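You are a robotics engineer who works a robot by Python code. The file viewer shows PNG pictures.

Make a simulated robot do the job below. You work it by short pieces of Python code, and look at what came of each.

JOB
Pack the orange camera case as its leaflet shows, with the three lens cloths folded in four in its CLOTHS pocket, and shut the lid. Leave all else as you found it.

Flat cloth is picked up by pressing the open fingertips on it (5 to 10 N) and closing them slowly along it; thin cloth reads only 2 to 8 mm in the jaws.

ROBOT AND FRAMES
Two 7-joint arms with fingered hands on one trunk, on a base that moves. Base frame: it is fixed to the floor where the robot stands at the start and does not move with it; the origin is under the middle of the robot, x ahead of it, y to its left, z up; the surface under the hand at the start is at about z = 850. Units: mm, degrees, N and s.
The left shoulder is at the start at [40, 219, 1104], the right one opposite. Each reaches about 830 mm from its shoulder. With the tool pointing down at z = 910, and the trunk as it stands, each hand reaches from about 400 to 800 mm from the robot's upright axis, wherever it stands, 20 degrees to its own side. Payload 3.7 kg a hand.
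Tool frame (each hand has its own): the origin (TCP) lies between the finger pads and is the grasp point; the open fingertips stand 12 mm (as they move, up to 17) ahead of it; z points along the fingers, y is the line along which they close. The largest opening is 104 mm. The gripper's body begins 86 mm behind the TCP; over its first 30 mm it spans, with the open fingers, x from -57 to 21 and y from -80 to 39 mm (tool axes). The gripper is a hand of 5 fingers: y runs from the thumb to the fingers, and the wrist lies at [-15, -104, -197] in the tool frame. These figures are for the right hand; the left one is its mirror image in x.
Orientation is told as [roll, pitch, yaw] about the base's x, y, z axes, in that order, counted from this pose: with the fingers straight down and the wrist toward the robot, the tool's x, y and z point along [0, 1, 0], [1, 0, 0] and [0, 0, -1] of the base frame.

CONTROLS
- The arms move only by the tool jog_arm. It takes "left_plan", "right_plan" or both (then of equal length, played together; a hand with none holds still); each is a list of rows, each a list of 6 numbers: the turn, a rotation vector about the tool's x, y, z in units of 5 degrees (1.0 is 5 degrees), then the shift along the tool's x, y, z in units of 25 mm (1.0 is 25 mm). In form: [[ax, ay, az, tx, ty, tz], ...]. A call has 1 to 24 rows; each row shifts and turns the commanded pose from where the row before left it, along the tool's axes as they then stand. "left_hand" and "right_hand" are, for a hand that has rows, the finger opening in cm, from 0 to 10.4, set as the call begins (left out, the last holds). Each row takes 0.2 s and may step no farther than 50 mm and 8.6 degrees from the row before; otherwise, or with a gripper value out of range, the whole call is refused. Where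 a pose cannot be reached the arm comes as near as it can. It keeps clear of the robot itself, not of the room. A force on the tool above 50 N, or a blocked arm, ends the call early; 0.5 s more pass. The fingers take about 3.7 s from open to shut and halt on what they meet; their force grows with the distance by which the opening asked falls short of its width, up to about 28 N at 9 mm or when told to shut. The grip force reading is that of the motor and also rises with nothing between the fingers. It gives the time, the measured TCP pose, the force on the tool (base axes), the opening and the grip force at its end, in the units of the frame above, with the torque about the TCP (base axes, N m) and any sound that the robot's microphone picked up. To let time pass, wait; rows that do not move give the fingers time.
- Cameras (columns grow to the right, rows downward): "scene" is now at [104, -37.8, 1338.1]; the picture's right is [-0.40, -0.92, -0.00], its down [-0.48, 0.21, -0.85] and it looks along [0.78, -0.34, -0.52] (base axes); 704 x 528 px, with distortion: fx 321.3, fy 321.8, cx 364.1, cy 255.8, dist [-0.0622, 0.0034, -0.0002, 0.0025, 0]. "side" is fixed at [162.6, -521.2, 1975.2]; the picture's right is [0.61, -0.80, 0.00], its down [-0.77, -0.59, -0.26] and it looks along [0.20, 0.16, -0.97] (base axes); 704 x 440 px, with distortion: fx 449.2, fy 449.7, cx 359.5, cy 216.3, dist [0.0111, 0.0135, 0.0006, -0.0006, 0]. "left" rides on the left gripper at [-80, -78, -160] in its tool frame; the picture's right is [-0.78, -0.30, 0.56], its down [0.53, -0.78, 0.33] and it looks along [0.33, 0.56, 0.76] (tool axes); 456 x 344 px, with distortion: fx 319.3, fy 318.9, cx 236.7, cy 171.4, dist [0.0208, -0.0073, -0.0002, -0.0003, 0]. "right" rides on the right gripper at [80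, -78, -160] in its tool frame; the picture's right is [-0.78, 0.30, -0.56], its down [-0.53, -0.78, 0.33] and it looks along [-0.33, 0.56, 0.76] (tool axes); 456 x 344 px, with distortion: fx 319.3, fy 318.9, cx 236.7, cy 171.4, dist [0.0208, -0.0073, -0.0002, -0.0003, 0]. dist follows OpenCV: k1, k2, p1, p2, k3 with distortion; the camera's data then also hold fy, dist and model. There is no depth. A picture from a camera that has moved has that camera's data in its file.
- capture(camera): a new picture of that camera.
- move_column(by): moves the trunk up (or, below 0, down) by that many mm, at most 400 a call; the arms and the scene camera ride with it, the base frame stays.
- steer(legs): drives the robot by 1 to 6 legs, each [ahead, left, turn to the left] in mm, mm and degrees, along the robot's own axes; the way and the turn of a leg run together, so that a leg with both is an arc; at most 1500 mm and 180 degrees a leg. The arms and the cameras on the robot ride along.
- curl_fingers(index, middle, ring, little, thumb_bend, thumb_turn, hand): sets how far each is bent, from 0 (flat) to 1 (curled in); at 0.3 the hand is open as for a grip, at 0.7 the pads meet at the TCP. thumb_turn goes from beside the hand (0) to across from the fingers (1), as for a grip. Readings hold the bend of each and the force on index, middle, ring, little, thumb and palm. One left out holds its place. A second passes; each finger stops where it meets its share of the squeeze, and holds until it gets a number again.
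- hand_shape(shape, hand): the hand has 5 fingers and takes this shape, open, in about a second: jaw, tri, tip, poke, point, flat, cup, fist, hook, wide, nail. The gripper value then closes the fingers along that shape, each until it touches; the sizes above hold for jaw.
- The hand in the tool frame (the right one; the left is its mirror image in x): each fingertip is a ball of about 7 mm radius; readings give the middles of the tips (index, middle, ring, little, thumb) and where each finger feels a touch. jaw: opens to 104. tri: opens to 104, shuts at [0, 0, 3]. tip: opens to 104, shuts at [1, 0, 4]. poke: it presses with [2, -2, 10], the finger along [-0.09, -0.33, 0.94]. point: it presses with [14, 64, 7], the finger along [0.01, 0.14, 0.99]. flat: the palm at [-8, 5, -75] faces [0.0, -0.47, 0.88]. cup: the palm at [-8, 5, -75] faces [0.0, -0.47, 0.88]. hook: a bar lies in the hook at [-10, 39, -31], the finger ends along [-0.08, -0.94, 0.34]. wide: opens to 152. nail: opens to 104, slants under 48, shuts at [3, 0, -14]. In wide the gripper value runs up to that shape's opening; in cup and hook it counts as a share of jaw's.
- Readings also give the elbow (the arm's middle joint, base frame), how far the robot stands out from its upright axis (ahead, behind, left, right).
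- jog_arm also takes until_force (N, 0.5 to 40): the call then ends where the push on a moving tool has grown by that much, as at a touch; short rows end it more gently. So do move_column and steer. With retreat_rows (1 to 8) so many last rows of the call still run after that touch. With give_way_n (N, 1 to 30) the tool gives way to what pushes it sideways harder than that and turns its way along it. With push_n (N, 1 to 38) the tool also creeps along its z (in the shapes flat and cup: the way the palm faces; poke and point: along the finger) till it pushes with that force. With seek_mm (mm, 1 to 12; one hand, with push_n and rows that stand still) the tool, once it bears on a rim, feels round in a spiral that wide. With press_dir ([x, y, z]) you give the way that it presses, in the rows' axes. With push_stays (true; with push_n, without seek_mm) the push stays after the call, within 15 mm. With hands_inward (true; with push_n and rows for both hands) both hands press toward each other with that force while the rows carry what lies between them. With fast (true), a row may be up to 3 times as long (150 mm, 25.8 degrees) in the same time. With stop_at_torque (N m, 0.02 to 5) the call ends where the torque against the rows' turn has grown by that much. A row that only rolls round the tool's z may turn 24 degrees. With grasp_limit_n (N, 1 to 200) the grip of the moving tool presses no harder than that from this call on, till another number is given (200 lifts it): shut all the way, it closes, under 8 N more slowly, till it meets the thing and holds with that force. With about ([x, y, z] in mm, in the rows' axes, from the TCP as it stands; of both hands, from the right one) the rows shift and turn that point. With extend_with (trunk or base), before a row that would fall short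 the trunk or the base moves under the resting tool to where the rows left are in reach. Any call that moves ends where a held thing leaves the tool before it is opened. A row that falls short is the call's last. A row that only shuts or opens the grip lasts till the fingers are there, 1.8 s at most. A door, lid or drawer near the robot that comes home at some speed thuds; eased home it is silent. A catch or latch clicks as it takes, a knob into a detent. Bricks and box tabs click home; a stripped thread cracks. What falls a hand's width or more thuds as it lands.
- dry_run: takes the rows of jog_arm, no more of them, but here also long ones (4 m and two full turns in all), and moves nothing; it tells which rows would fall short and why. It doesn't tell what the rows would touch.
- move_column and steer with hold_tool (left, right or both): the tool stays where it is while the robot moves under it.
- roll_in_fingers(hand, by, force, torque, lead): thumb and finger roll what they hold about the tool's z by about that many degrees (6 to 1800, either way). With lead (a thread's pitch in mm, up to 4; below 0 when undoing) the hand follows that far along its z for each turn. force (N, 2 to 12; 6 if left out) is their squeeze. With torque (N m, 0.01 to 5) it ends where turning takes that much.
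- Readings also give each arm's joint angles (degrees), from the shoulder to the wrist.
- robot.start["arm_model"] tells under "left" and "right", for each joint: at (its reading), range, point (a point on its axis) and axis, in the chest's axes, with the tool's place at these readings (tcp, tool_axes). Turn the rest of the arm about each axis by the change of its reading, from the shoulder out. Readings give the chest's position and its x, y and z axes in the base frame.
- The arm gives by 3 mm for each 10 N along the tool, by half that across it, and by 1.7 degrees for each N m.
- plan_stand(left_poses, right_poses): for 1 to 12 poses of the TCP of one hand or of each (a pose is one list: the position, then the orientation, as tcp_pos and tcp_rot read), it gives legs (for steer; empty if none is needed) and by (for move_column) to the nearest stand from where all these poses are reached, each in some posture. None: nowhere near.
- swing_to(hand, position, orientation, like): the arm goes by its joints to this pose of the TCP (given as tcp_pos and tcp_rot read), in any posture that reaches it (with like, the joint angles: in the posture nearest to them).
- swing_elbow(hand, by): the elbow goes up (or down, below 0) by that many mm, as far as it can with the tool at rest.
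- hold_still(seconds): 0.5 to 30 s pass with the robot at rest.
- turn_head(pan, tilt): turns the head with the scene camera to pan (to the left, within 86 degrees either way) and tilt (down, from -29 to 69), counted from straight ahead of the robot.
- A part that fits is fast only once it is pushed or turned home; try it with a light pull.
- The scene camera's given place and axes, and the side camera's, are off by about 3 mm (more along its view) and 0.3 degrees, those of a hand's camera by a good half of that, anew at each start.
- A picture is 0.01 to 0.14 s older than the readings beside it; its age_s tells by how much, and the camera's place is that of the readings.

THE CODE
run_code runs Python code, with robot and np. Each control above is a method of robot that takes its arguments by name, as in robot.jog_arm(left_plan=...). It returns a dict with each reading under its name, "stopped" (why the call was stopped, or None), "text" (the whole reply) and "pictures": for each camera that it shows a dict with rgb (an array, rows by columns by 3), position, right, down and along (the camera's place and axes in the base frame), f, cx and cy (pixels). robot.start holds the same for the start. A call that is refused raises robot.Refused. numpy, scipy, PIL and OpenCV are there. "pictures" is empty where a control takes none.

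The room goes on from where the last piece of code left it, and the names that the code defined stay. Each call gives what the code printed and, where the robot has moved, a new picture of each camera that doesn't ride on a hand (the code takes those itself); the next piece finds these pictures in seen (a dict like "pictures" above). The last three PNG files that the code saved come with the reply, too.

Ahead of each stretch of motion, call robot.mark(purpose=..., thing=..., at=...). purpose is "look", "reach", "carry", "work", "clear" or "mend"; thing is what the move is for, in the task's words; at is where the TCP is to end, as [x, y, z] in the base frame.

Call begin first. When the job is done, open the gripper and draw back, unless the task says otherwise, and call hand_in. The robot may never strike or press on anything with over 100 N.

Request:
begin()

```text
The code runs in /workdir/runs/start0.
time_s: 0.0
left_tcp_pos: [423.4, 63.0, 1181.1]
left_tcp_rot: [-0.1, 0.0, 0.6]
left_ft_force: [0.0, 0.0, 0.0]
left_torque: [0.0, 0.0, 0.0]
left_opening: 103.6
left_grasp_force: 0.1
left_shape: jaw
left_bend: [0.3, 0.3, 0.3, 0.3, 0.3, 0.97]
left_finger forces: [0.0, 0.0, 0.0, 0.0, 0.1, 0.0]
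left_fingertips: [[-6.3, 57.5, 2.7], [11.5, 59.0, 4.1], [28.5, 59.5, 0.3], [42.6, 57.7, -18.8], [0.4, -59.0, 1.5]]
left_joint angles: [130.2, 28.6, -84.3, 102.2, 94.2, -96.6, 74.7]
left_elbow: [258.9, 353.0, 1292.0]
right_tcp_pos: [427.1, -363.8, 1141.1]
right_tcp_rot: [0.1, 0.3, -0.4]
right_ft_force: [0.0, 0.0, 0.0]
right_torque: [0.0, 0.0, 0.0]
right_opening: 103.6
right_grasp_force: 0.0
right_shape: jaw
right_bend: [0.3, 0.3, 0.3, 0.3, 0.3, 0.97]
right_finger forces: [0.0, 0.0, 0.1, 0.1, 0.0, 0.0]
right_fingertips: [[5.5, 58.2, 3.1], [-10.9, 59.4, 3.5], [-28.0, 59.1, -1.3], [-42.6, 57.3, -19.0], [-0.2, -58.8, 2.3]]
right_joint angles: [113.9, 72.5, -70.6, 105.9, 88.0, -97.9, 32.9]
right_elbow: [141.1, -516.0, 1156.2]
trunk travel left (down, up): [-342.0, 130.0]
robot x, y, heading: [-0.5, -3.6, -0.3]
stands out: [500.0, 380.0, 410.0, 590.0]
chest position: [1.6, -1.5, 1103.8]
chest axes: [[1.0, 0.0, -0.0012], [0.0, 1.0, 0.0013], [0.0012, -0.0013, 1.0]]
head pan, tilt: [-23.7, 31.4]
at 0 s; pictures: scene, side
```

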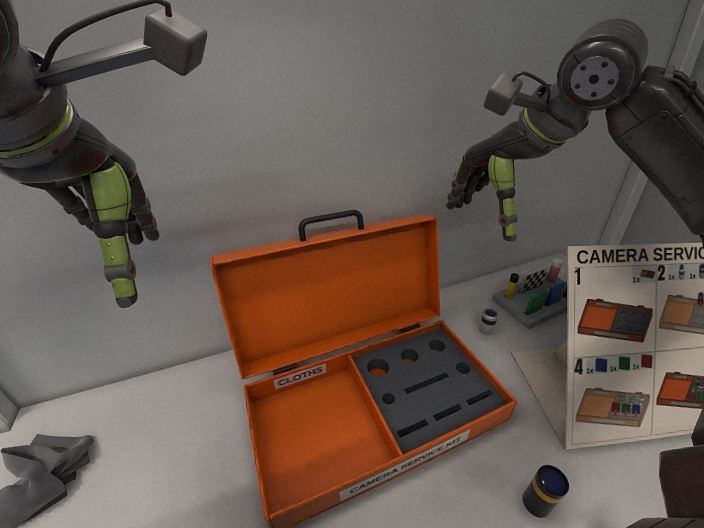

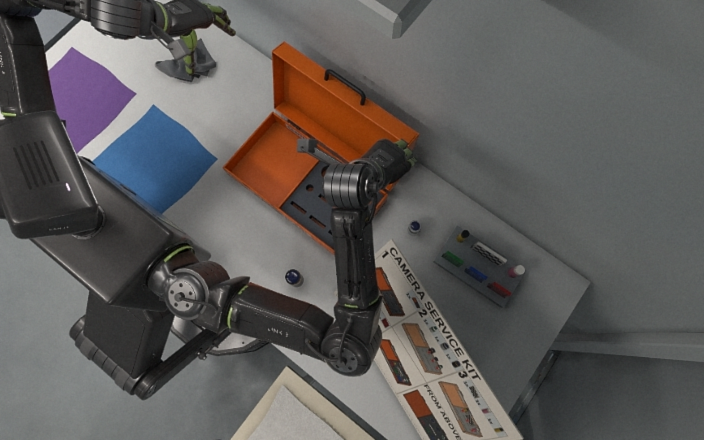

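```python
import numpy as np, cv2
from PIL import Image
print(robot.start.keys())
for k,v in robot.start['pictures'].items():
    print(k, {kk:(vv if kk!='rgb' else vv.shape) for kk,vv in v.items()})
def save(rgb,name,scale=1,crop=None):
    im=Image.fromarray(np.asarray(rgb).astype(np.uint8))
    if crop: im=im.crop(crop)
    if scale!=1: im=im.resize((int(im.width*scale),int(im.height*scale)),Image.BICUBIC)
    im.save(name)
P=robot.start['pictures']
save(P['scene']['rgb'],'a.png',2)
save(P['side']['rgb'],'b.png',2.2)
print(robot.start['arm_model'])
print([m for m in dir(robot) if not m.startswith('_')])
```

```text
dict_keys(['stopped', 'text', 'time_s', 'left_tcp_pos', 'left_tcp_rot', 'left_ft_force', 'left_torque', 'left_opening', 'left_grasp_force', 'left_shape', 'left_bend', 'left_finger forces', 'left_fingertips', 'left_joint angles', 'left_elbow', 'right_tcp_pos', 'right_tcp_rot', 'right_ft_force', 'right_torque', 'right_opening', 'right_grasp_force', 'right_shape', 'right_bend', 'right_finger forces', 'right_fingertips', 'right_joint angles', 'right_elbow', 'trunk travel left (down, up)', 'robot x, y, heading', 'stands out', 'chest position', 'chest axes', 'head pan, tilt', 'pictures', 'arm_model'])
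scene {'position': array([ 104. ,  -37.8, 1338.1]), 'right': array([-4.013e-01, -9.160e-01, -7.000e-04]), 'down': array([-0.4779,  0.2101, -0.8529]), 'along': array([ 0.7814, -0.3419, -0.5221]), 'f': 321.3, 'cx': 364.1, 'cy': 255.8, 'fy': 321.8, 'dist': array([-0.0622,  0.0034, -0.0002,  0.0025,  0.    ]), 'model': 'radial', 'age_s': 0.028, 'rgb': (528, 704, 3)}
right {'position': array([ 350.3, -284.8, 1301.7]), 'right': array([ 0.2941, -0.7795,  0.553 ]), 'down': array([-0.7817, -0.5291, -0.3301]), 'along': array([ 0.5499, -0.3353, -0.765 ]), 'f': 319.3, 'cx': 236.7, 'cy': 171.4, 'fy': 318.9, 'dist': array([ 0.0208, -0.0073, -0.0002, -0.0003,  0.    ]), 'model': 'radial', 'age_s': 0.05, 'rgb': (344, 456, 3)}
left {'position': array([ 346.1,  -17.6, 1341.7]), 'right': array([-0.287 , -0.7801, -0.5559]), 'down': array([-0.7825,  0.5257, -0.3338]), 'along': array([ 0.5527,  0.3392, -0.7613]), 'f': 319.3, 'cx': 236.7, 'cy': 171.4, 'fy': 318.9, 'dist': array([ 0.0208, -0.0073, -0.0002, -0.0003,  0.    ]), 'model': 'radial', 'age_s': 0.032, 'rgb': (344, 456, 3)}
side {'position': array([ 162.6, -521.2, 1975.2]), 'right': array([ 0.6053, -0.796 ,  0.    ]), 'down': array([-0.7694, -0.5851, -0.2564]), 'along': array([ 0.2041,  0.1552, -0.9666]), 'f': 449.2, 'cx': 359.5, 'cy': 216.3, 'fy': 449.7, 'dist': array([ 0.0111,  0.0135,  0.0006, -0.0006,  0.    ]), 'model': 'radial', 'age_s': 0.101, 'rgb': (440, 704, 3)}
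{'left': {'at': [130.24, 28.55, -84.31, 102.24, 94.17, -96.62, 74.66], 'range': [[-66.0, 170.0], [-23.0, 147.0], [-147.0, 147.0], [2.0, 144.0], [-164.0, 164.0], [-115.0, 115.0], [-172.0, 172.0]], 'point': [[38.7, 152.1, 0.4], [38.7, 220.6, 0.3], [102.4, 266.2, 54.4], [257.1, 355.0, 188.1], [285.5, 271.2, 224.7], [315.3, 81.0, 275.6], [348.6, 81.1, 231.7]], 'axis': [[0.0, -1.0, 0.0013], [-0.6469, 0.001, 0.7626], [-0.6698, -0.4787, -0.5676], [0.6798, -0.088, -0.7281], [-0.1498, 0.9552, -0.2554], [-0.7655, -0.2756, -0.5814], [-0.6043, -0.0024, 0.7967]], 'slides': [False, False, False, False, False, False, False], 'tcp': [420.6, 66.1, 78.7], 'tool_axes': [[-0.0105, 0.9999, -0.0049], [0.9999, 0.0105, 0.0031], [0.0032, -0.0049, -1.0]]}, 'right': {'at': [113.86, 72.55, -70.64, 105.88, 88.03, -97.89, 32.87], 'range': [[-66.0, 170.0], [-23.0, 147.0], [-147.0, 147.0], [2.0, 144.0], [-164.0, 164.0], [-115.0, 115.0], [-172.0, 172.0]], 'point': [[38.7, -149.1, 0.8], [38.7, -217.7, 0.9], [64.8, -308.4, 12.6], [139.4, -514.5, 53.3], [203.4, -481.3, 116.3], [320.3, -375.0, 237.5], [353.3, -375.2, 193.5]], 'axis': [[0.0, -1.0, 0.0013], [0.4056, -0.0012, -0.914], [0.2742, -0.9538, 0.1229], [-0.6717, -0.0984, 0.7342], [0.5869, 0.534, 0.6086], [0.4286, -0.8426, 0.326], [0.5998, -0.0044, -0.8002]], 'slides': [False, False, False, False, False, False, False], 'tcp': [424.3, -360.8, 40.0], 'tool_axes': [[0.0066, 1.0, -0.0006], [1.0, -0.0066, -0.0025], [-0.0025, -0.0006, -1.0]]}}
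['Refused', 'start']
at 0 s; pictures: a.png, b.png
```

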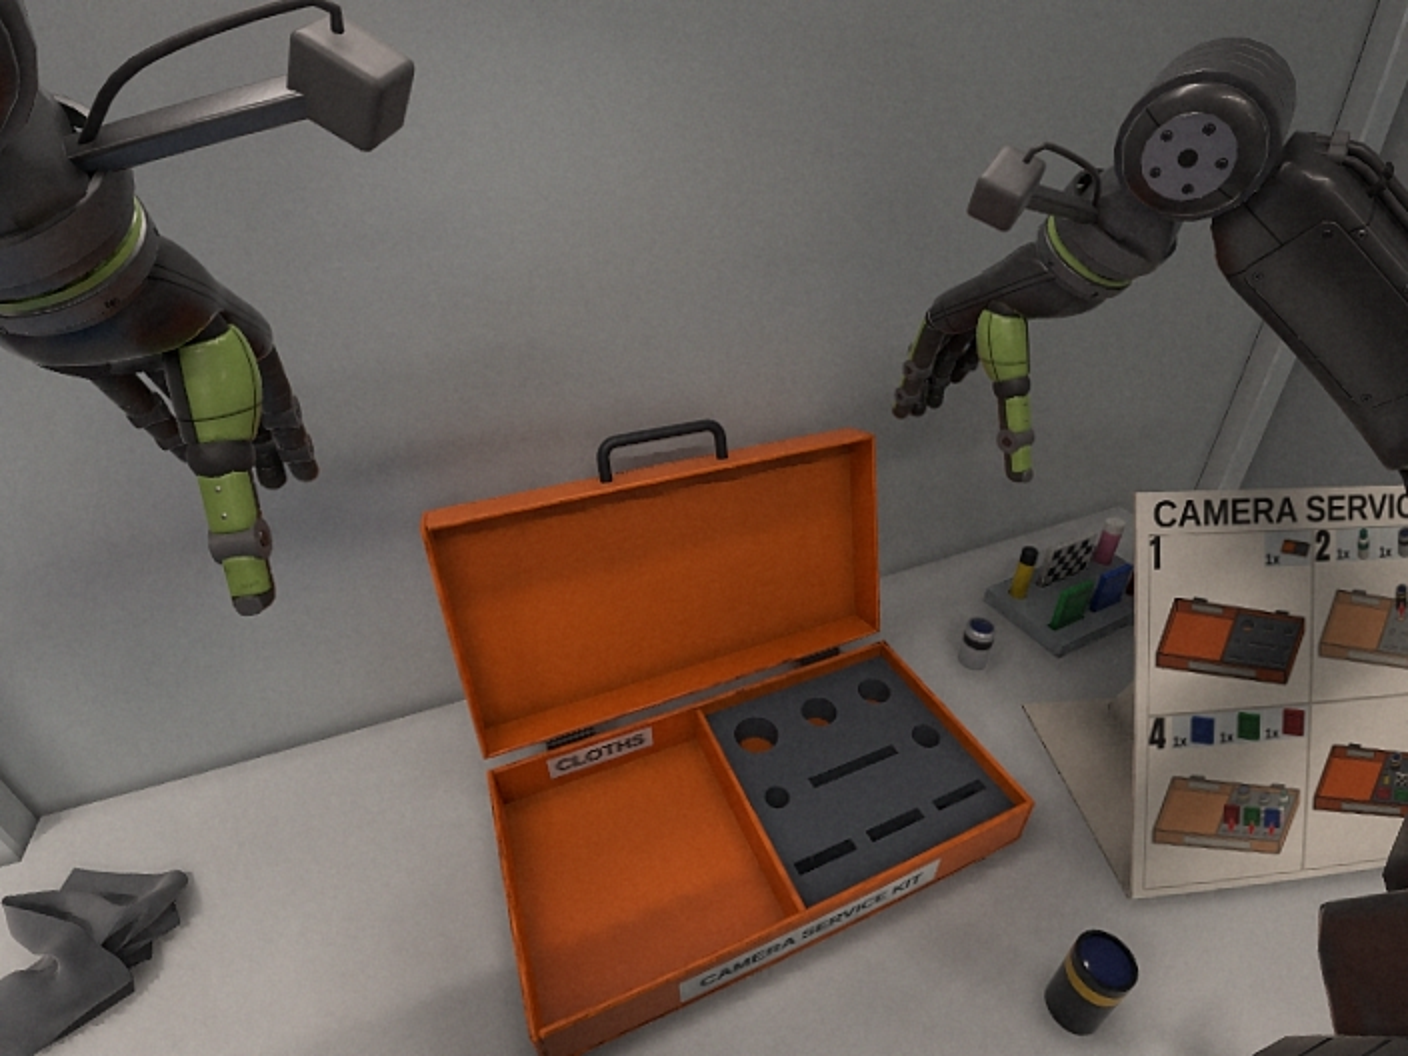

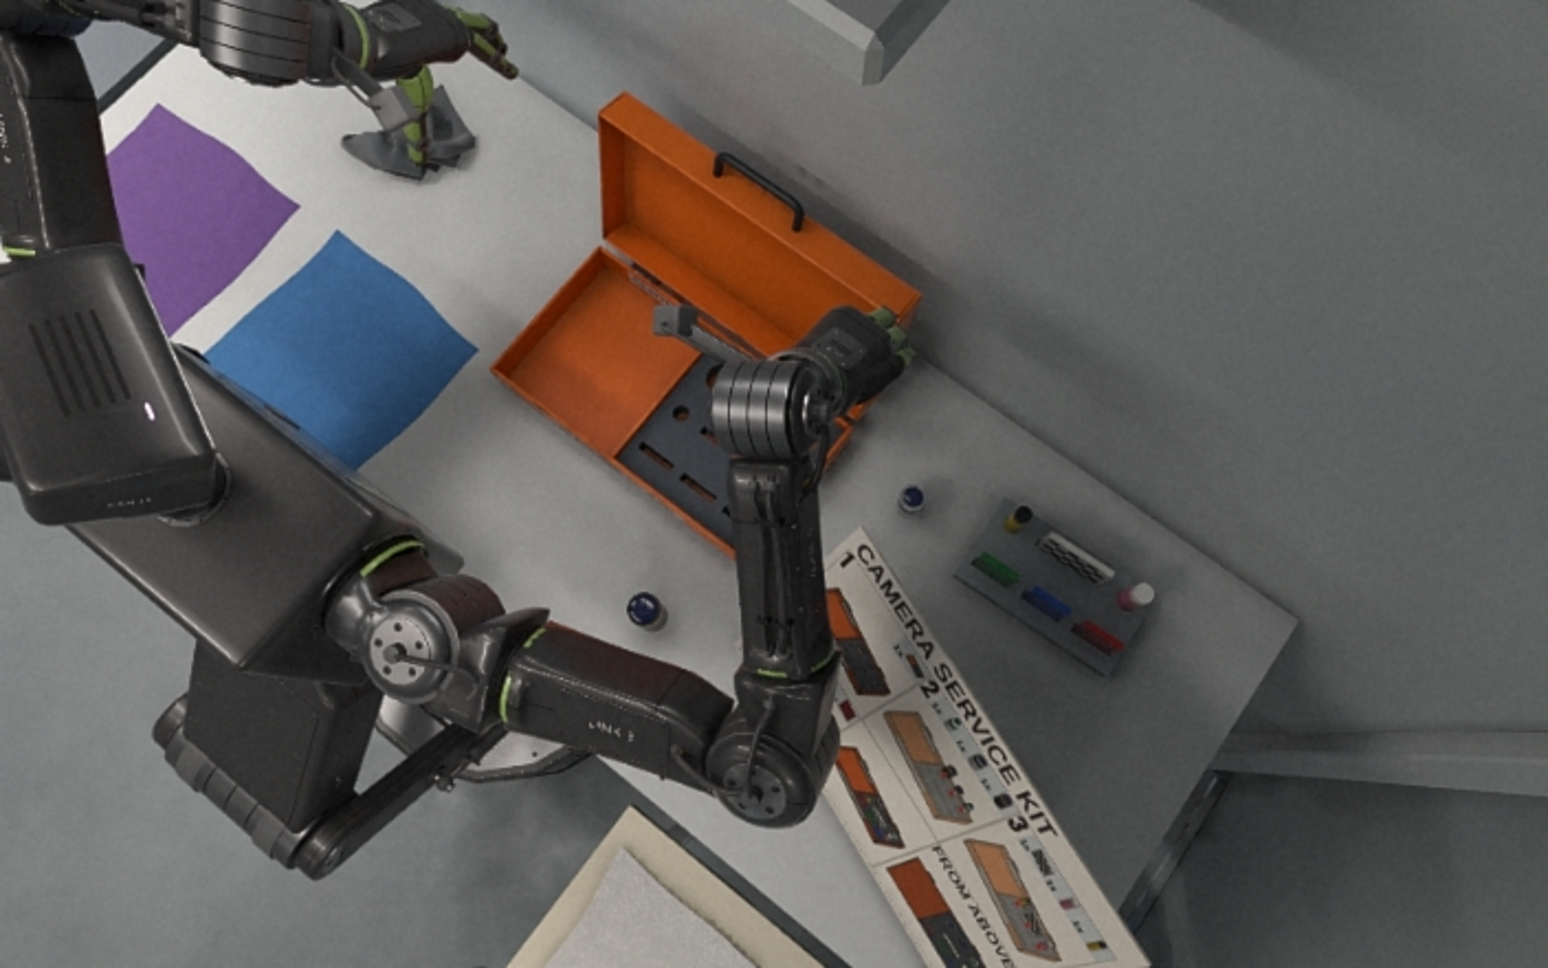

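```python
save(P['left']['rgb'],'a.png',2.5)
save(P['right']['rgb'],'b.png',2.5)
save(P['side']['rgb'],'c.png',6,crop=(340,210,560,440))
```

```text
at 0 s; pictures: a.png, b.png, c.png
```

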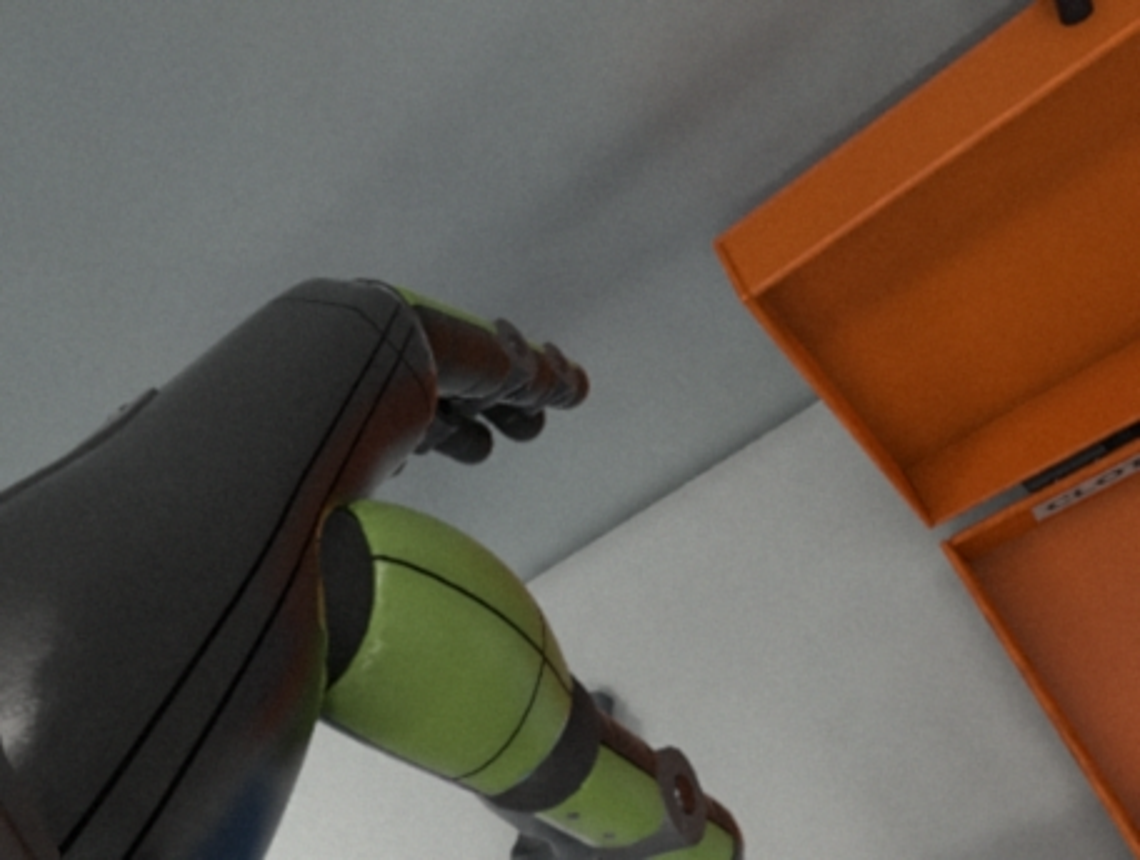

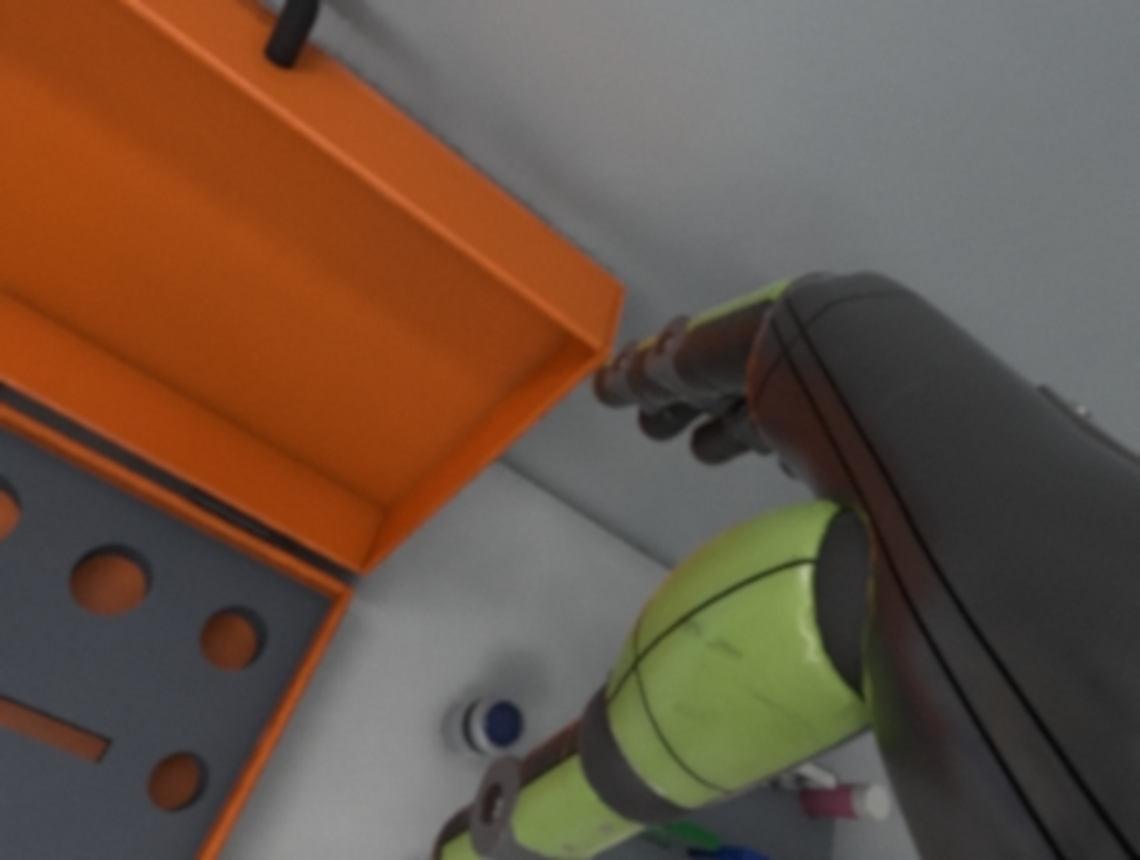

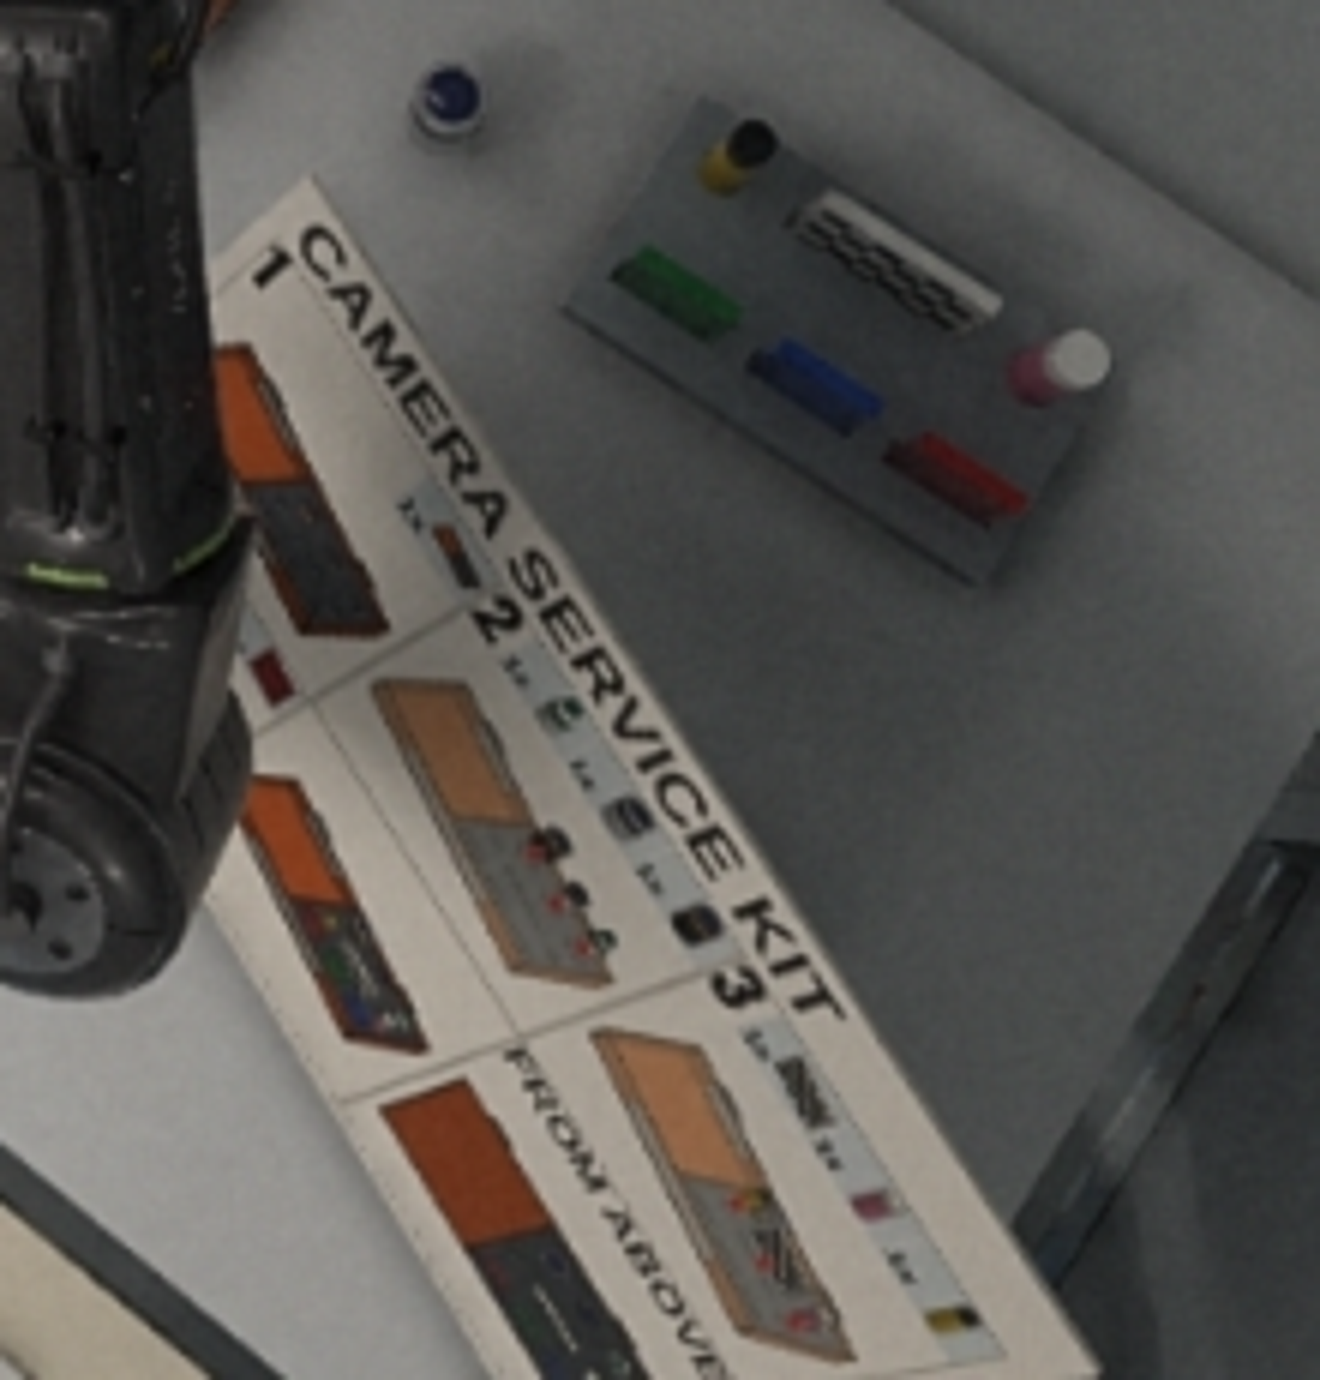

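```python
from scipy.spatial.transform import Rotation as Rot
np.set_printoptions(precision=1,suppress=True,linewidth=160)
def Kof(c): return np.array([[c['f'],0,c['cx']],[0,c['fy'],c['cy']],[0,0,1.]])
def Rc(c):
    M=np.array([c['right'],c['down'],c['along']],float)
    u,s,vt=np.linalg.svd(M); return u@vt
def ray(c,u,v):
    p=cv2.undistortPointsIter(np.array([[[u,v]]],float),Kof(c),np.array(c['dist'],float),None,None,(cv2.TERM_CRITERIA_COUNT|cv2.TERM_CRITERIA_EPS,50,1e-9))[0,0]
    d=Rc(c).T@np.array([p[0],p[1],1.]); return np.array(c['position'],float),d/np.linalg.norm(d)
def onz(c,u,v,z):
    o,d=ray(c,u,v); return o+d*(z-o[2])/d[2]
def proj(c,X):
    X=np.atleast_2d(np.array(X,float)); Y=(X-np.array(c['position']))@Rc(c).T
    p,_=cv2.projectPoints(Y,np.zeros(3),np.zeros(3),Kof(c),np.array(c['dist'],float)); return p[:,0,:]
def tri(*obs):
    A=np.zeros((3,3));b=np.zeros(3);rs=[]
    for c,u,v in obs:
        o,d=ray(c,u,v);M=np.eye(3)-np.outer(d,d);A+=M;b+=M@o;rs.append((o,M))
    X=np.linalg.solve(A,b); return X,[round(float(np.linalg.norm(M@(X-o))),1) for o,M in rs]
S0=P['scene'];D0=P['side']
for n,a,b in [('case FL top',(534,1037),(493,371)),('case BL',(489,772),(600,248)),('lid TL',(422,517),(600,113)),('lens big',(1104,960),(644,608)),('lens mid',(980,628),(912,496)),('yellow',(1029,552),(1023,514)),('pink',(1115,517),(1143,594)),('leaflet TL',(1136,492),(862,527)),('rack FL',(985,595),(1005,497)),('rack',(1060,650),(953,573))]:
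    print(n,tri((S0,a[0]/2-.25,a[1]/2-.25),(D0,b[0]/2.2-.27,b[1]/2.2-.27)))
robot.mark(purpose='look',thing='leaflet',at=[427,-364,1141])
r=robot.turn_head(pan=-62,tilt=33)
print(r['text'])
```

```text
case FL top (array([283.2,   9.9, 885.9]), [0.7, 0.7])
case BL (array([478.7,   9.6, 893. ]), [1.1, 1.1])
lid TL (array([ 533.3,    6.1, 1102.6]), [3.2, 3.2])
lens big (array([ 173.5, -313.6,  915.1]), [1.5, 1.5])
lens mid (array([ 453.3, -469.9,  897.8]), [0.7, 0.7])
yellow (array([ 502.3, -578.2,  929.3]), [0.5, 0.5])
pink (array([ 507.4, -726. ,  934. ]), [2.5, 2.5])
leaflet TL (array([ 345.2, -461. , 1115.4]), [0.1, 0.1])
rack FL (array([ 527.9, -554.9,  858.4]), [1.2, 1.2])
rack (array([ 417.5, -557.2,  863.7]), [0.7, 0.7])
time_s: 1.4
left_tcp_pos: [423.5, 62.6, 1181.2]
left_tcp_rot: [-0.1, 0.0, 0.6]
left_ft_force: [0.2, -0.3, 0.0]
left_torque: [0.04, 0.04, 0.02]
left_opening: 103.6
left_grasp_force: 0.0
left_shape: jaw
left_bend: [0.3, 0.3, 0.3, 0.3, 0.3, 0.97]
left_finger forces: [0.1, 0.0, 0.1, 0.0, 0.0, 0.0]
left_fingertips: [[-6.3, 57.5, 2.7], [11.5, 59.0, 4.1], [28.5, 59.5, 0.3], [42.6, 57.7, -18.8], [0.4, -59.0, 1.5]]
left_joint angles: [130.2, 28.5, -84.3, 102.1, 94.2, -96.7, 74.6]
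left_elbow: [258.9, 353.0, 1292.0]
right_tcp_pos: [427.0, -363.9, 1141.0]
right_tcp_rot: [0.2, 0.3, -0.4]
right_ft_force: [0.1, 0.0, -0.1]
right_torque: [0.0, 0.02, 0.0]
right_opening: 103.6
right_grasp_force: 0.2
right_shape: jaw
right_bend: [0.3, 0.3, 0.3, 0.3, 0.3, 0.97]
right_finger forces: [0.1, 0.0, 0.1, 0.1, 0.1, 0.0]
right_fingertips: [[5.5, 58.2, 3.1], [-10.9, 59.4, 3.5], [-28.0, 59.1, -1.3], [-42.6, 57.3, -19.0], [-0.2, -58.8, 2.3]]
right_joint angles: [113.8, 72.5, -70.6, 105.8, 88.1, -97.9, 32.9]
right_elbow: [141.1, -516.0, 1156.2]
trunk travel left (down, up): [-342.0, 130.0]
robot x, y, heading: [-0.5, -3.6, -0.3]
stands out: [500.0, 380.0, 410.0, 590.0]
chest position: [1.5, -1.5, 1103.8]
chest axes: [[1.0, 0.0, -0.0012], [0.0, 1.0, 0.0014], [0.0012, -0.0014, 1.0]]
head pan, tilt: [-61.9, 32.9]
at 1 s; pictures: scene, side
```

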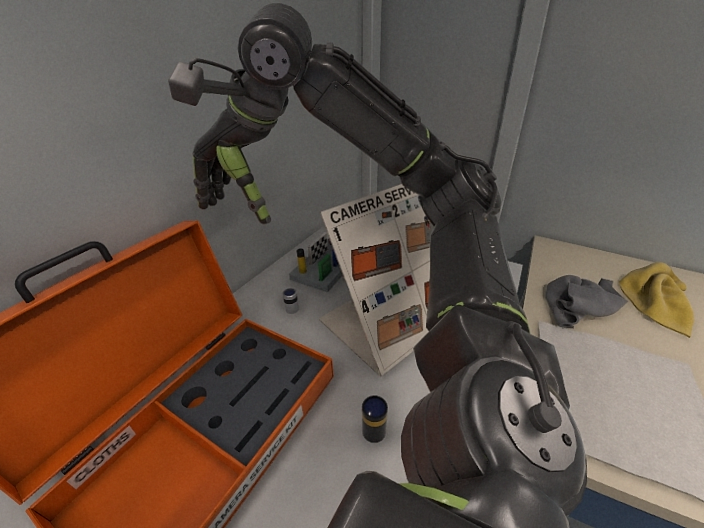

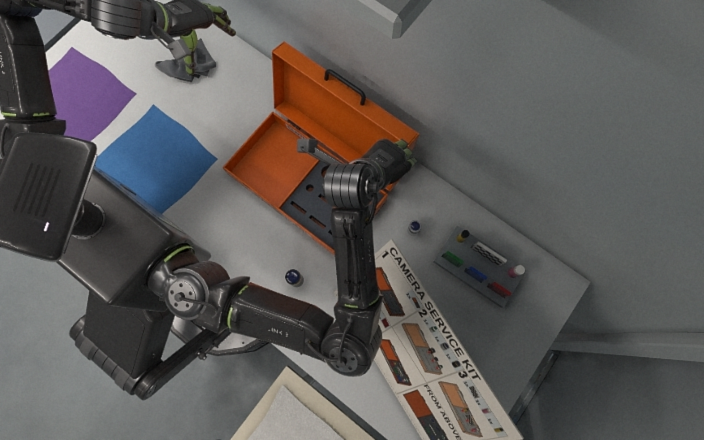

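```python
S1=seen['scene'];D1=seen['side']
save(S1['rgb'],'a.png',3,crop=(250,150,704,528))
robot.mark(purpose='look',thing='lens cloths',at=[423,63,1181])
r=robot.turn_head(pan=38,tilt=52)
S2=robot.capture(camera='scene')
print(S2.keys())
```

```text
dict_keys(['stopped', 'text', 'taken', 'pictures'])
at 4 s; pictures: scene, side, a.png
```

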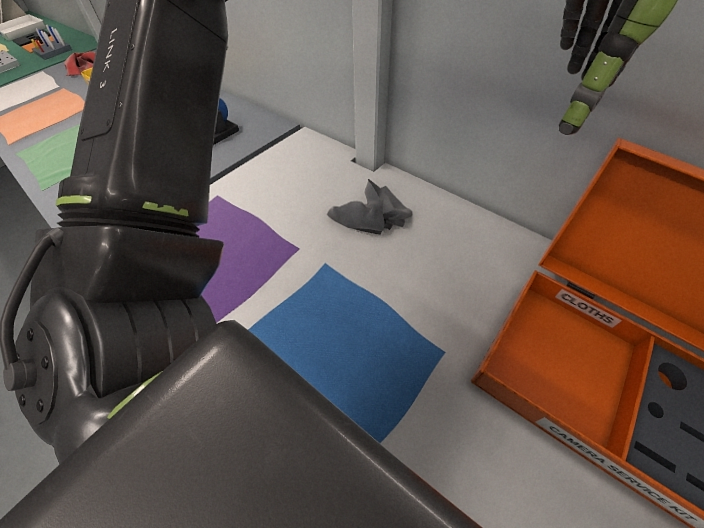

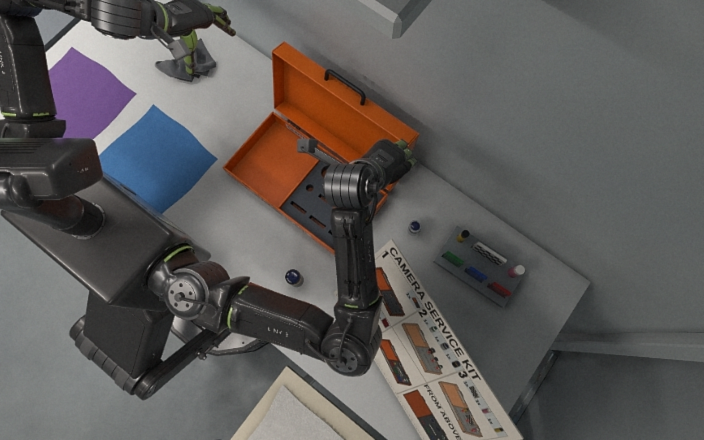

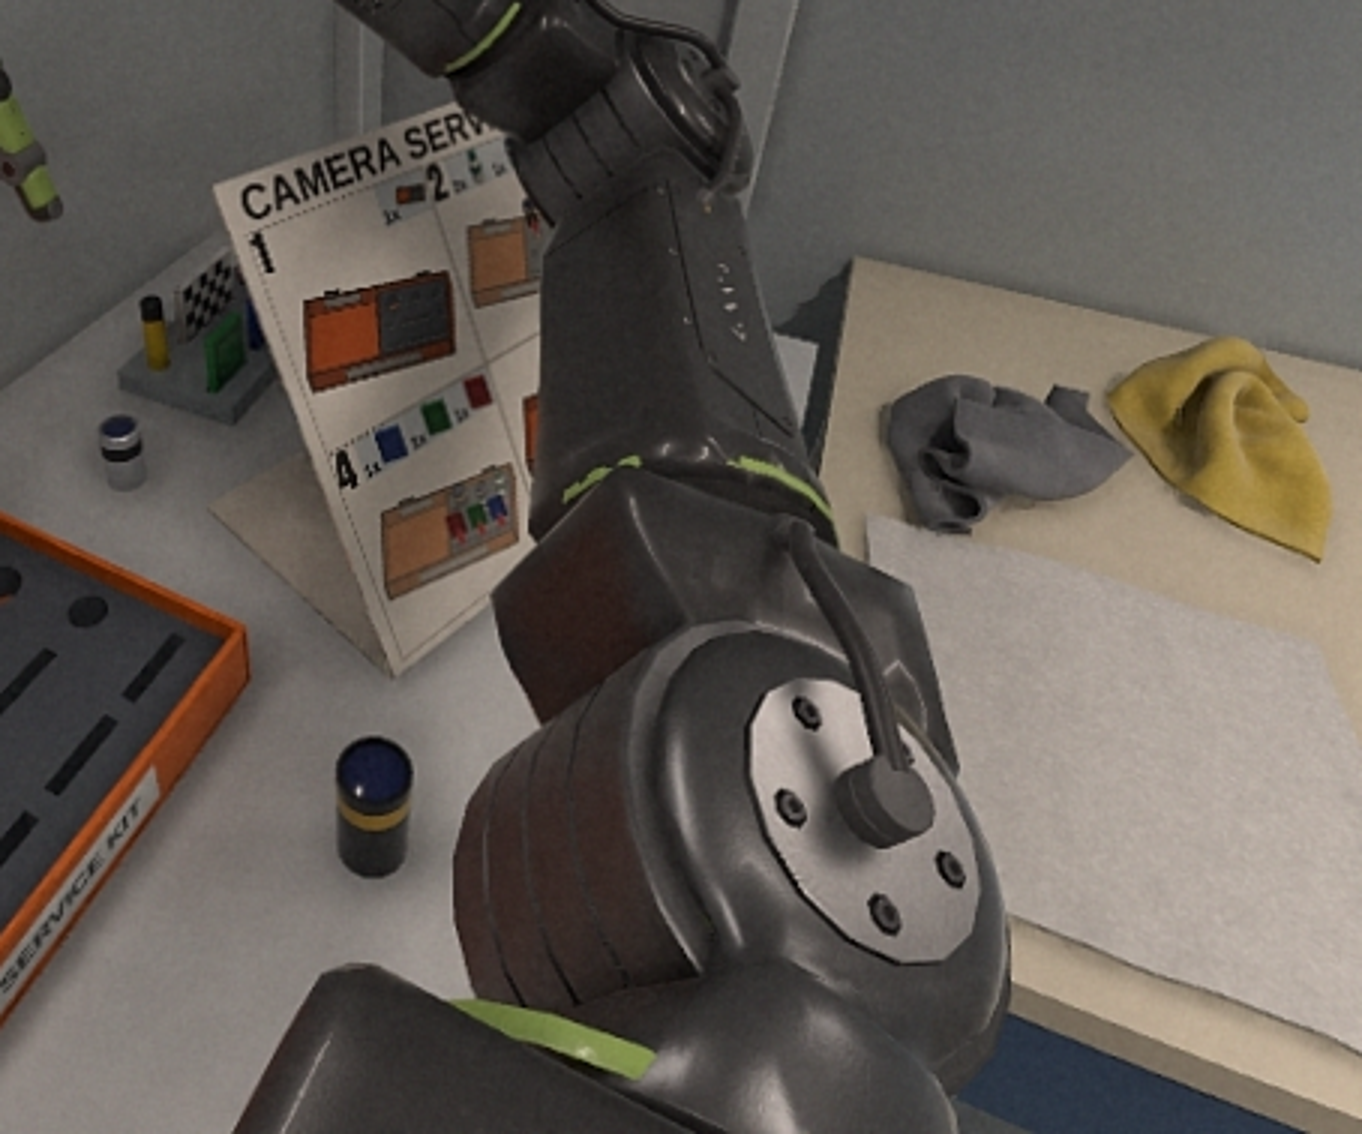

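```python
S2=S2['pictures']['scene']; D2=seen['side']
def ortho(c,xr,yr,z,res=1.0,grid=100):
    xs=np.arange(xr[1],xr[0],-res); ys=np.arange(yr[1],yr[0],-res)
    X,Y=np.meshgrid(xs,ys,indexing='ij')
    Pw=np.stack([X.ravel(),Y.ravel(),np.full(X.size,z)],1)
    Yc=(Pw-np.array(c['position']))@Rc(c).T
    x=Yc[:,0]/Yc[:,2];y=Yc[:,1]/Yc[:,2];r2=x*x+y*y;k1,k2,p1,p2,k3=c['dist']
    rad=1+k1*r2+k2*r2**2+k3*r2**3
    xd=x*rad+2*p1*x*y+p2*(r2+2*x*x);yd=y*rad+p1*(r2+2*y*y)+2*p2*x*y
    u=c['f']*xd+c['cx'];v=c['fy']*yd+c['cy']
    bad=(Yc[:,2]<=0)|(r2>4);u[bad]=-10;v[bad]=-10
    im=cv2.remap(np.asarray(c['rgb']).astype(np.uint8),u.reshape(X.shape).astype(np.float32),v.reshape(X.shape).astype(np.float32),cv2.INTER_CUBIC)
    im=np.ascontiguousarray(im)
    if grid:
        for gx in np.arange(np.ceil(xr[0]/grid)*grid,xr[1],grid):
            i=int(round((xr[1]-gx)/res)); ov=im.copy(); cv2.line(ov,(0,i),(im.shape[1],i),(255,255,0),1); im=cv2.addWeighted(im,.7,ov,.3,0); cv2.putText(im,str(int(gx)),(2,i-2),0,.45,(255,255,0),1)
        for gy in np.arange(np.ceil(yr[0]/grid)*grid,yr[1],grid):
            j=int(round((yr[1]-gy)/res)); ov=im.copy(); cv2.line(ov,(j,0),(j,im.shape[0]),(255,255,0),1); im=cv2.addWeighted(im,.7,ov,.3,0); cv2.putText(im,str(int(gy)),(j+2,12),0,.45,(255,255,0),1)
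    return im
save(ortho(D2,(-200,750),(-1000,850),850,1.2),'a.png')
save(ortho(S2,(-200,750),(-400,1000),850,1.0),'b.png')
save(S2['rgb'],'c.png',8,crop=(310,160,430,250))
```

```text
at 4 s; pictures: a.png, b.png, c.png
```

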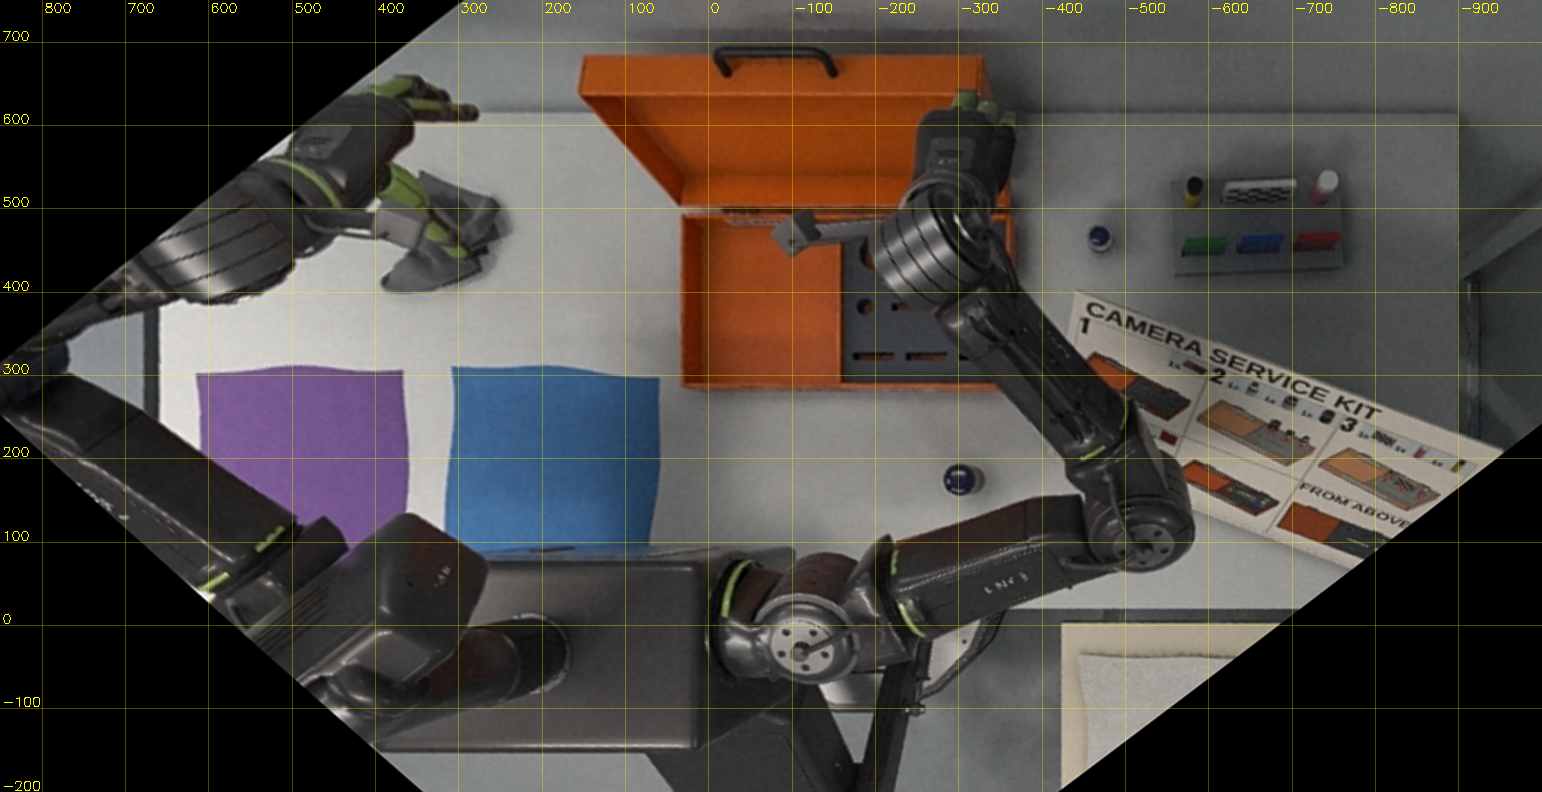

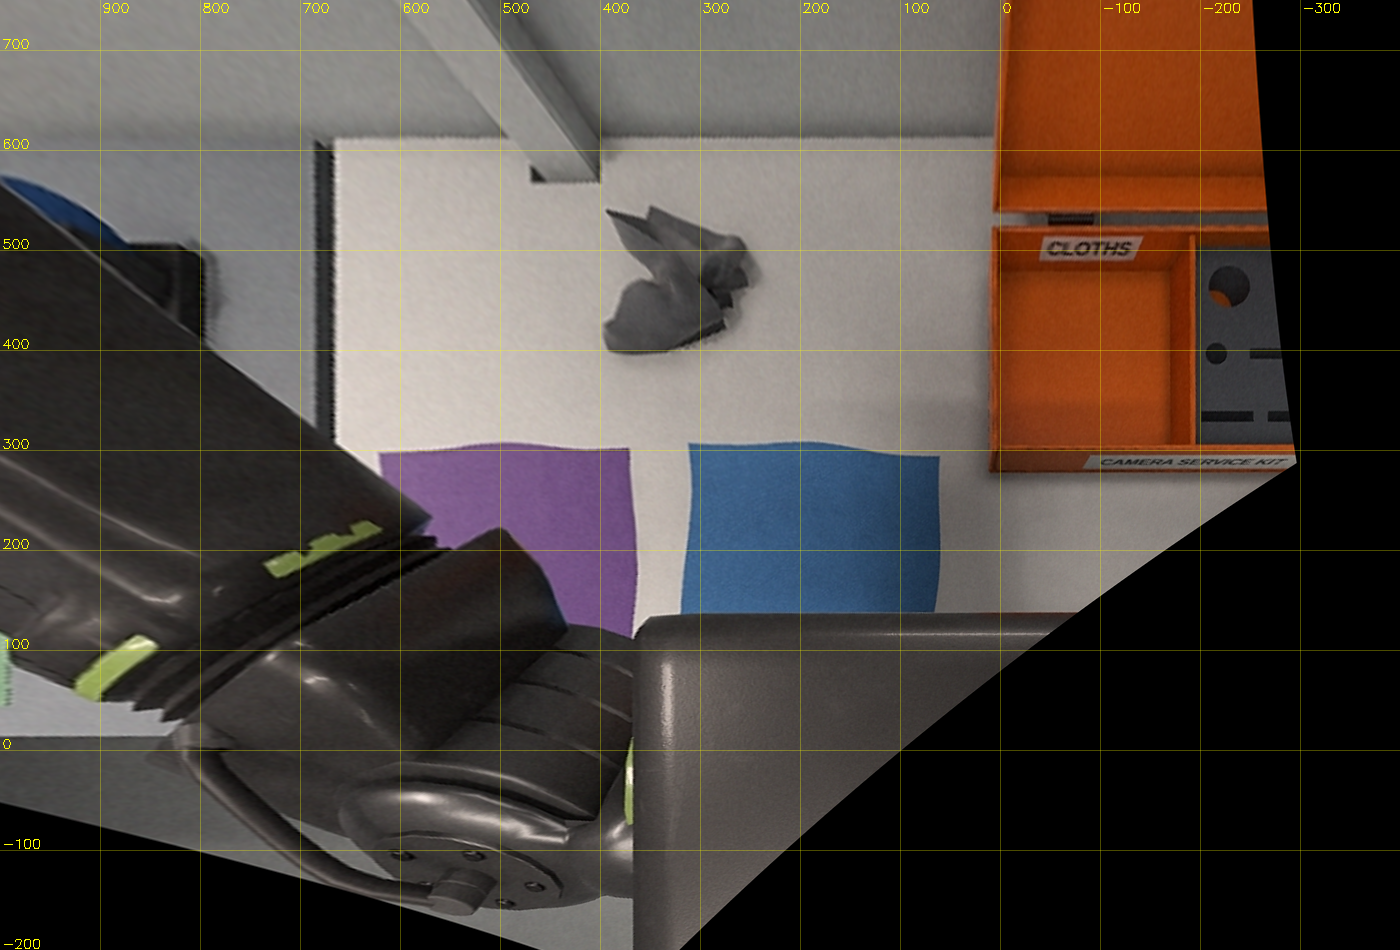

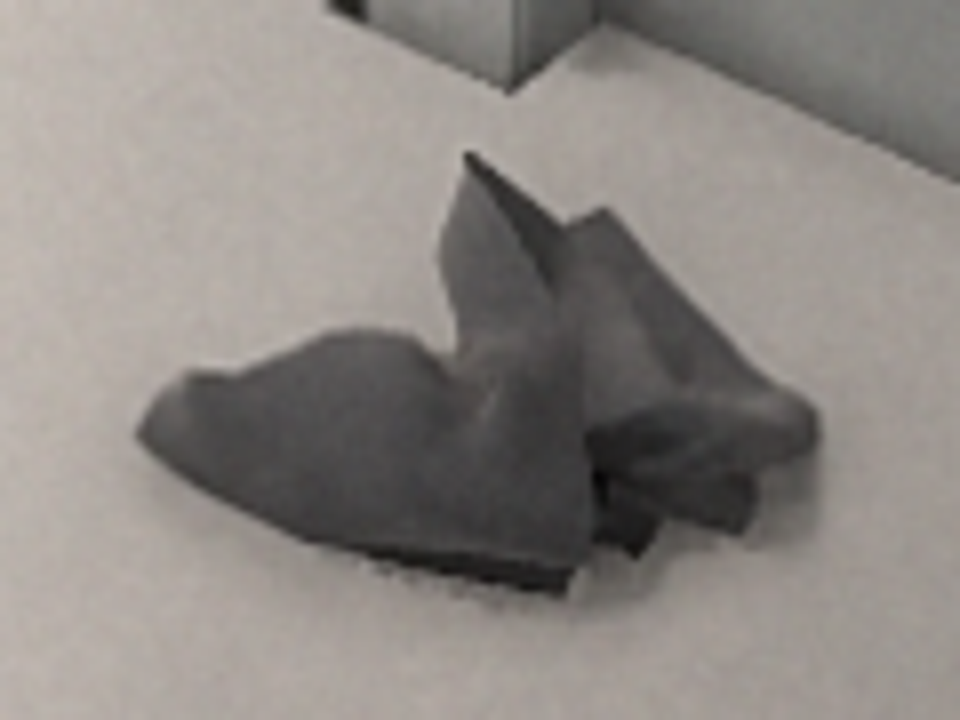

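```python
AM=robot.start['arm_model']
R0=np.array([[0,1,0],[1,0,0],[0,0,-1.]]).T
def rpy2R(rpy): return Rot.from_euler('xyz',rpy,degrees=True).as_matrix()@R0
def R2rpy(R): return Rot.from_matrix(R@R0.T).as_euler('xyz',degrees=True)
def rodr(a,t):
    K=np.array([[0,-a[2],a[1]],[a[2],0,-a[0]],[-a[1],a[0],0]]);return np.eye(3)+np.sin(t)*K+(1-np.cos(t))*K@K
for h in AM:
    m=AM[h]; m['A']=np.array(m['axis'],float); m['A']/=np.linalg.norm(m['A'],axis=1)[:,None]; m['Pt']=np.array(m['point'],float)
    u,s,vt=np.linalg.svd(np.array(m['tool_axes'],float).T); m['Rt']=u@vt
def fk(h,q):
    m=AM[h];R=np.eye(3);t=np.zeros(3);pts=[];axs=[]
    for i in range(7):
        a=m['A'][i];p=m['Pt'][i]
        pts.append(R@p+t);axs.append(R@a)
        Ri=rodr(a,np.radians(q[i]-m['at'][i]))
        t=R@(p-Ri@p)+t;R=R@Ri
    return R@np.array(m['tcp'])+t,R@m['Rt'],np.array(pts),np.array(axs)
def ik(h,p,R,q0,it=80,margin=3):
    q=np.array(q0,float);rg=np.array(AM[h]['range'],float)
    for k in range(it):
        pp,RR,pts,axs=fk(h,q)
        e=np.r_[p-pp,200*Rot.from_matrix(R@RR.T).as_rotvec()]
        if np.linalg.norm(e)<0.3: break
        J=np.vstack([np.cross(axs,pp-pts).T,200*axs.T])
        w=np.ones(7)
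        for _ in range(3):
            Jw=J*w
            dq=w*(Jw.T@np.linalg.solve(Jw@Jw.T+100*np.eye(6),e))
            bad=((q<=rg[:,0]+margin+1e-6)&(dq<0))|((q>=rg[:,1]-margin-1e-6)&(dq>0))
            if not bad.any(): break
            w[bad]=0
        dq=np.degrees(dq);s=np.abs(dq).max()
        if s>15:dq*=15/s
        q=np.clip(q+dq,rg[:,0]+margin,rg[:,1]-margin)
    return q,np.linalg.norm(e)
st=r
def pose(h,s=None):
    s=s or st
    return np.array(s[h+'_tcp_pos'],float),rpy2R(s[h+'_tcp_rot'])
print(fk('right',st['right_joint angles'])[:3])
print(rpy2R(st['right_tcp_rot']))
for nm,ps in [('lenses',[[173,-313,900,0,0,0],[440,-190,905,0,0,0],[453,-470,890,0,0,0],[440,-300,905,0,0,0]]),
              ('rack',[[455,-730,910,0,0,0],[500,-578,920,0,0,0],[505,-726,920,0,0,0],[320,-190,910,0,0,0],[320,-300,910,0,0,0]])]:
    o=robot.plan_stand(right_poses=ps); print(nm,{k:v for k,v in o.items() if k!='pictures'})
save(ortho(D2,(-700,500),(-900,900),100,1.5),'a.png')
save(ortho(S1,(-700,700),(-1500,100),850,1.5),'b.png')
```

```text
(array([ 424.2, -361.2,   39.8]), array([[ 0.,  1., -0.],
       [ 1., -0.,  0.],
       [ 0., -0., -1.]]), array([[  38.7, -149.1,    0.8],
       [  38.7, -217.7,    0.9],
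       [  64.7, -308.4,   12.5],
       [ 139.2, -514.6,   53.1],
       [ 203.3, -481.6,  116.1],
       [ 320.4, -375.7,  237.4],
       [ 353.4, -375.8,  193.4]]))
[[ 0.  1. -0.]
 [ 1. -0.  0.]
 [ 0. -0. -1.]]
lenses {'stopped': None, 'text': 'legs: []\nby: -300.0', 'legs': [], 'by': -300.0}
rack {'stopped': None, 'text': 'legs: [[-75.0, -150.0, 0.0]]\nby: 0.0', 'legs': [[-75.0, -150.0, 0.0]], 'by': 0.0}
at 4 s; pictures: scene, side, a.png, b.png
```

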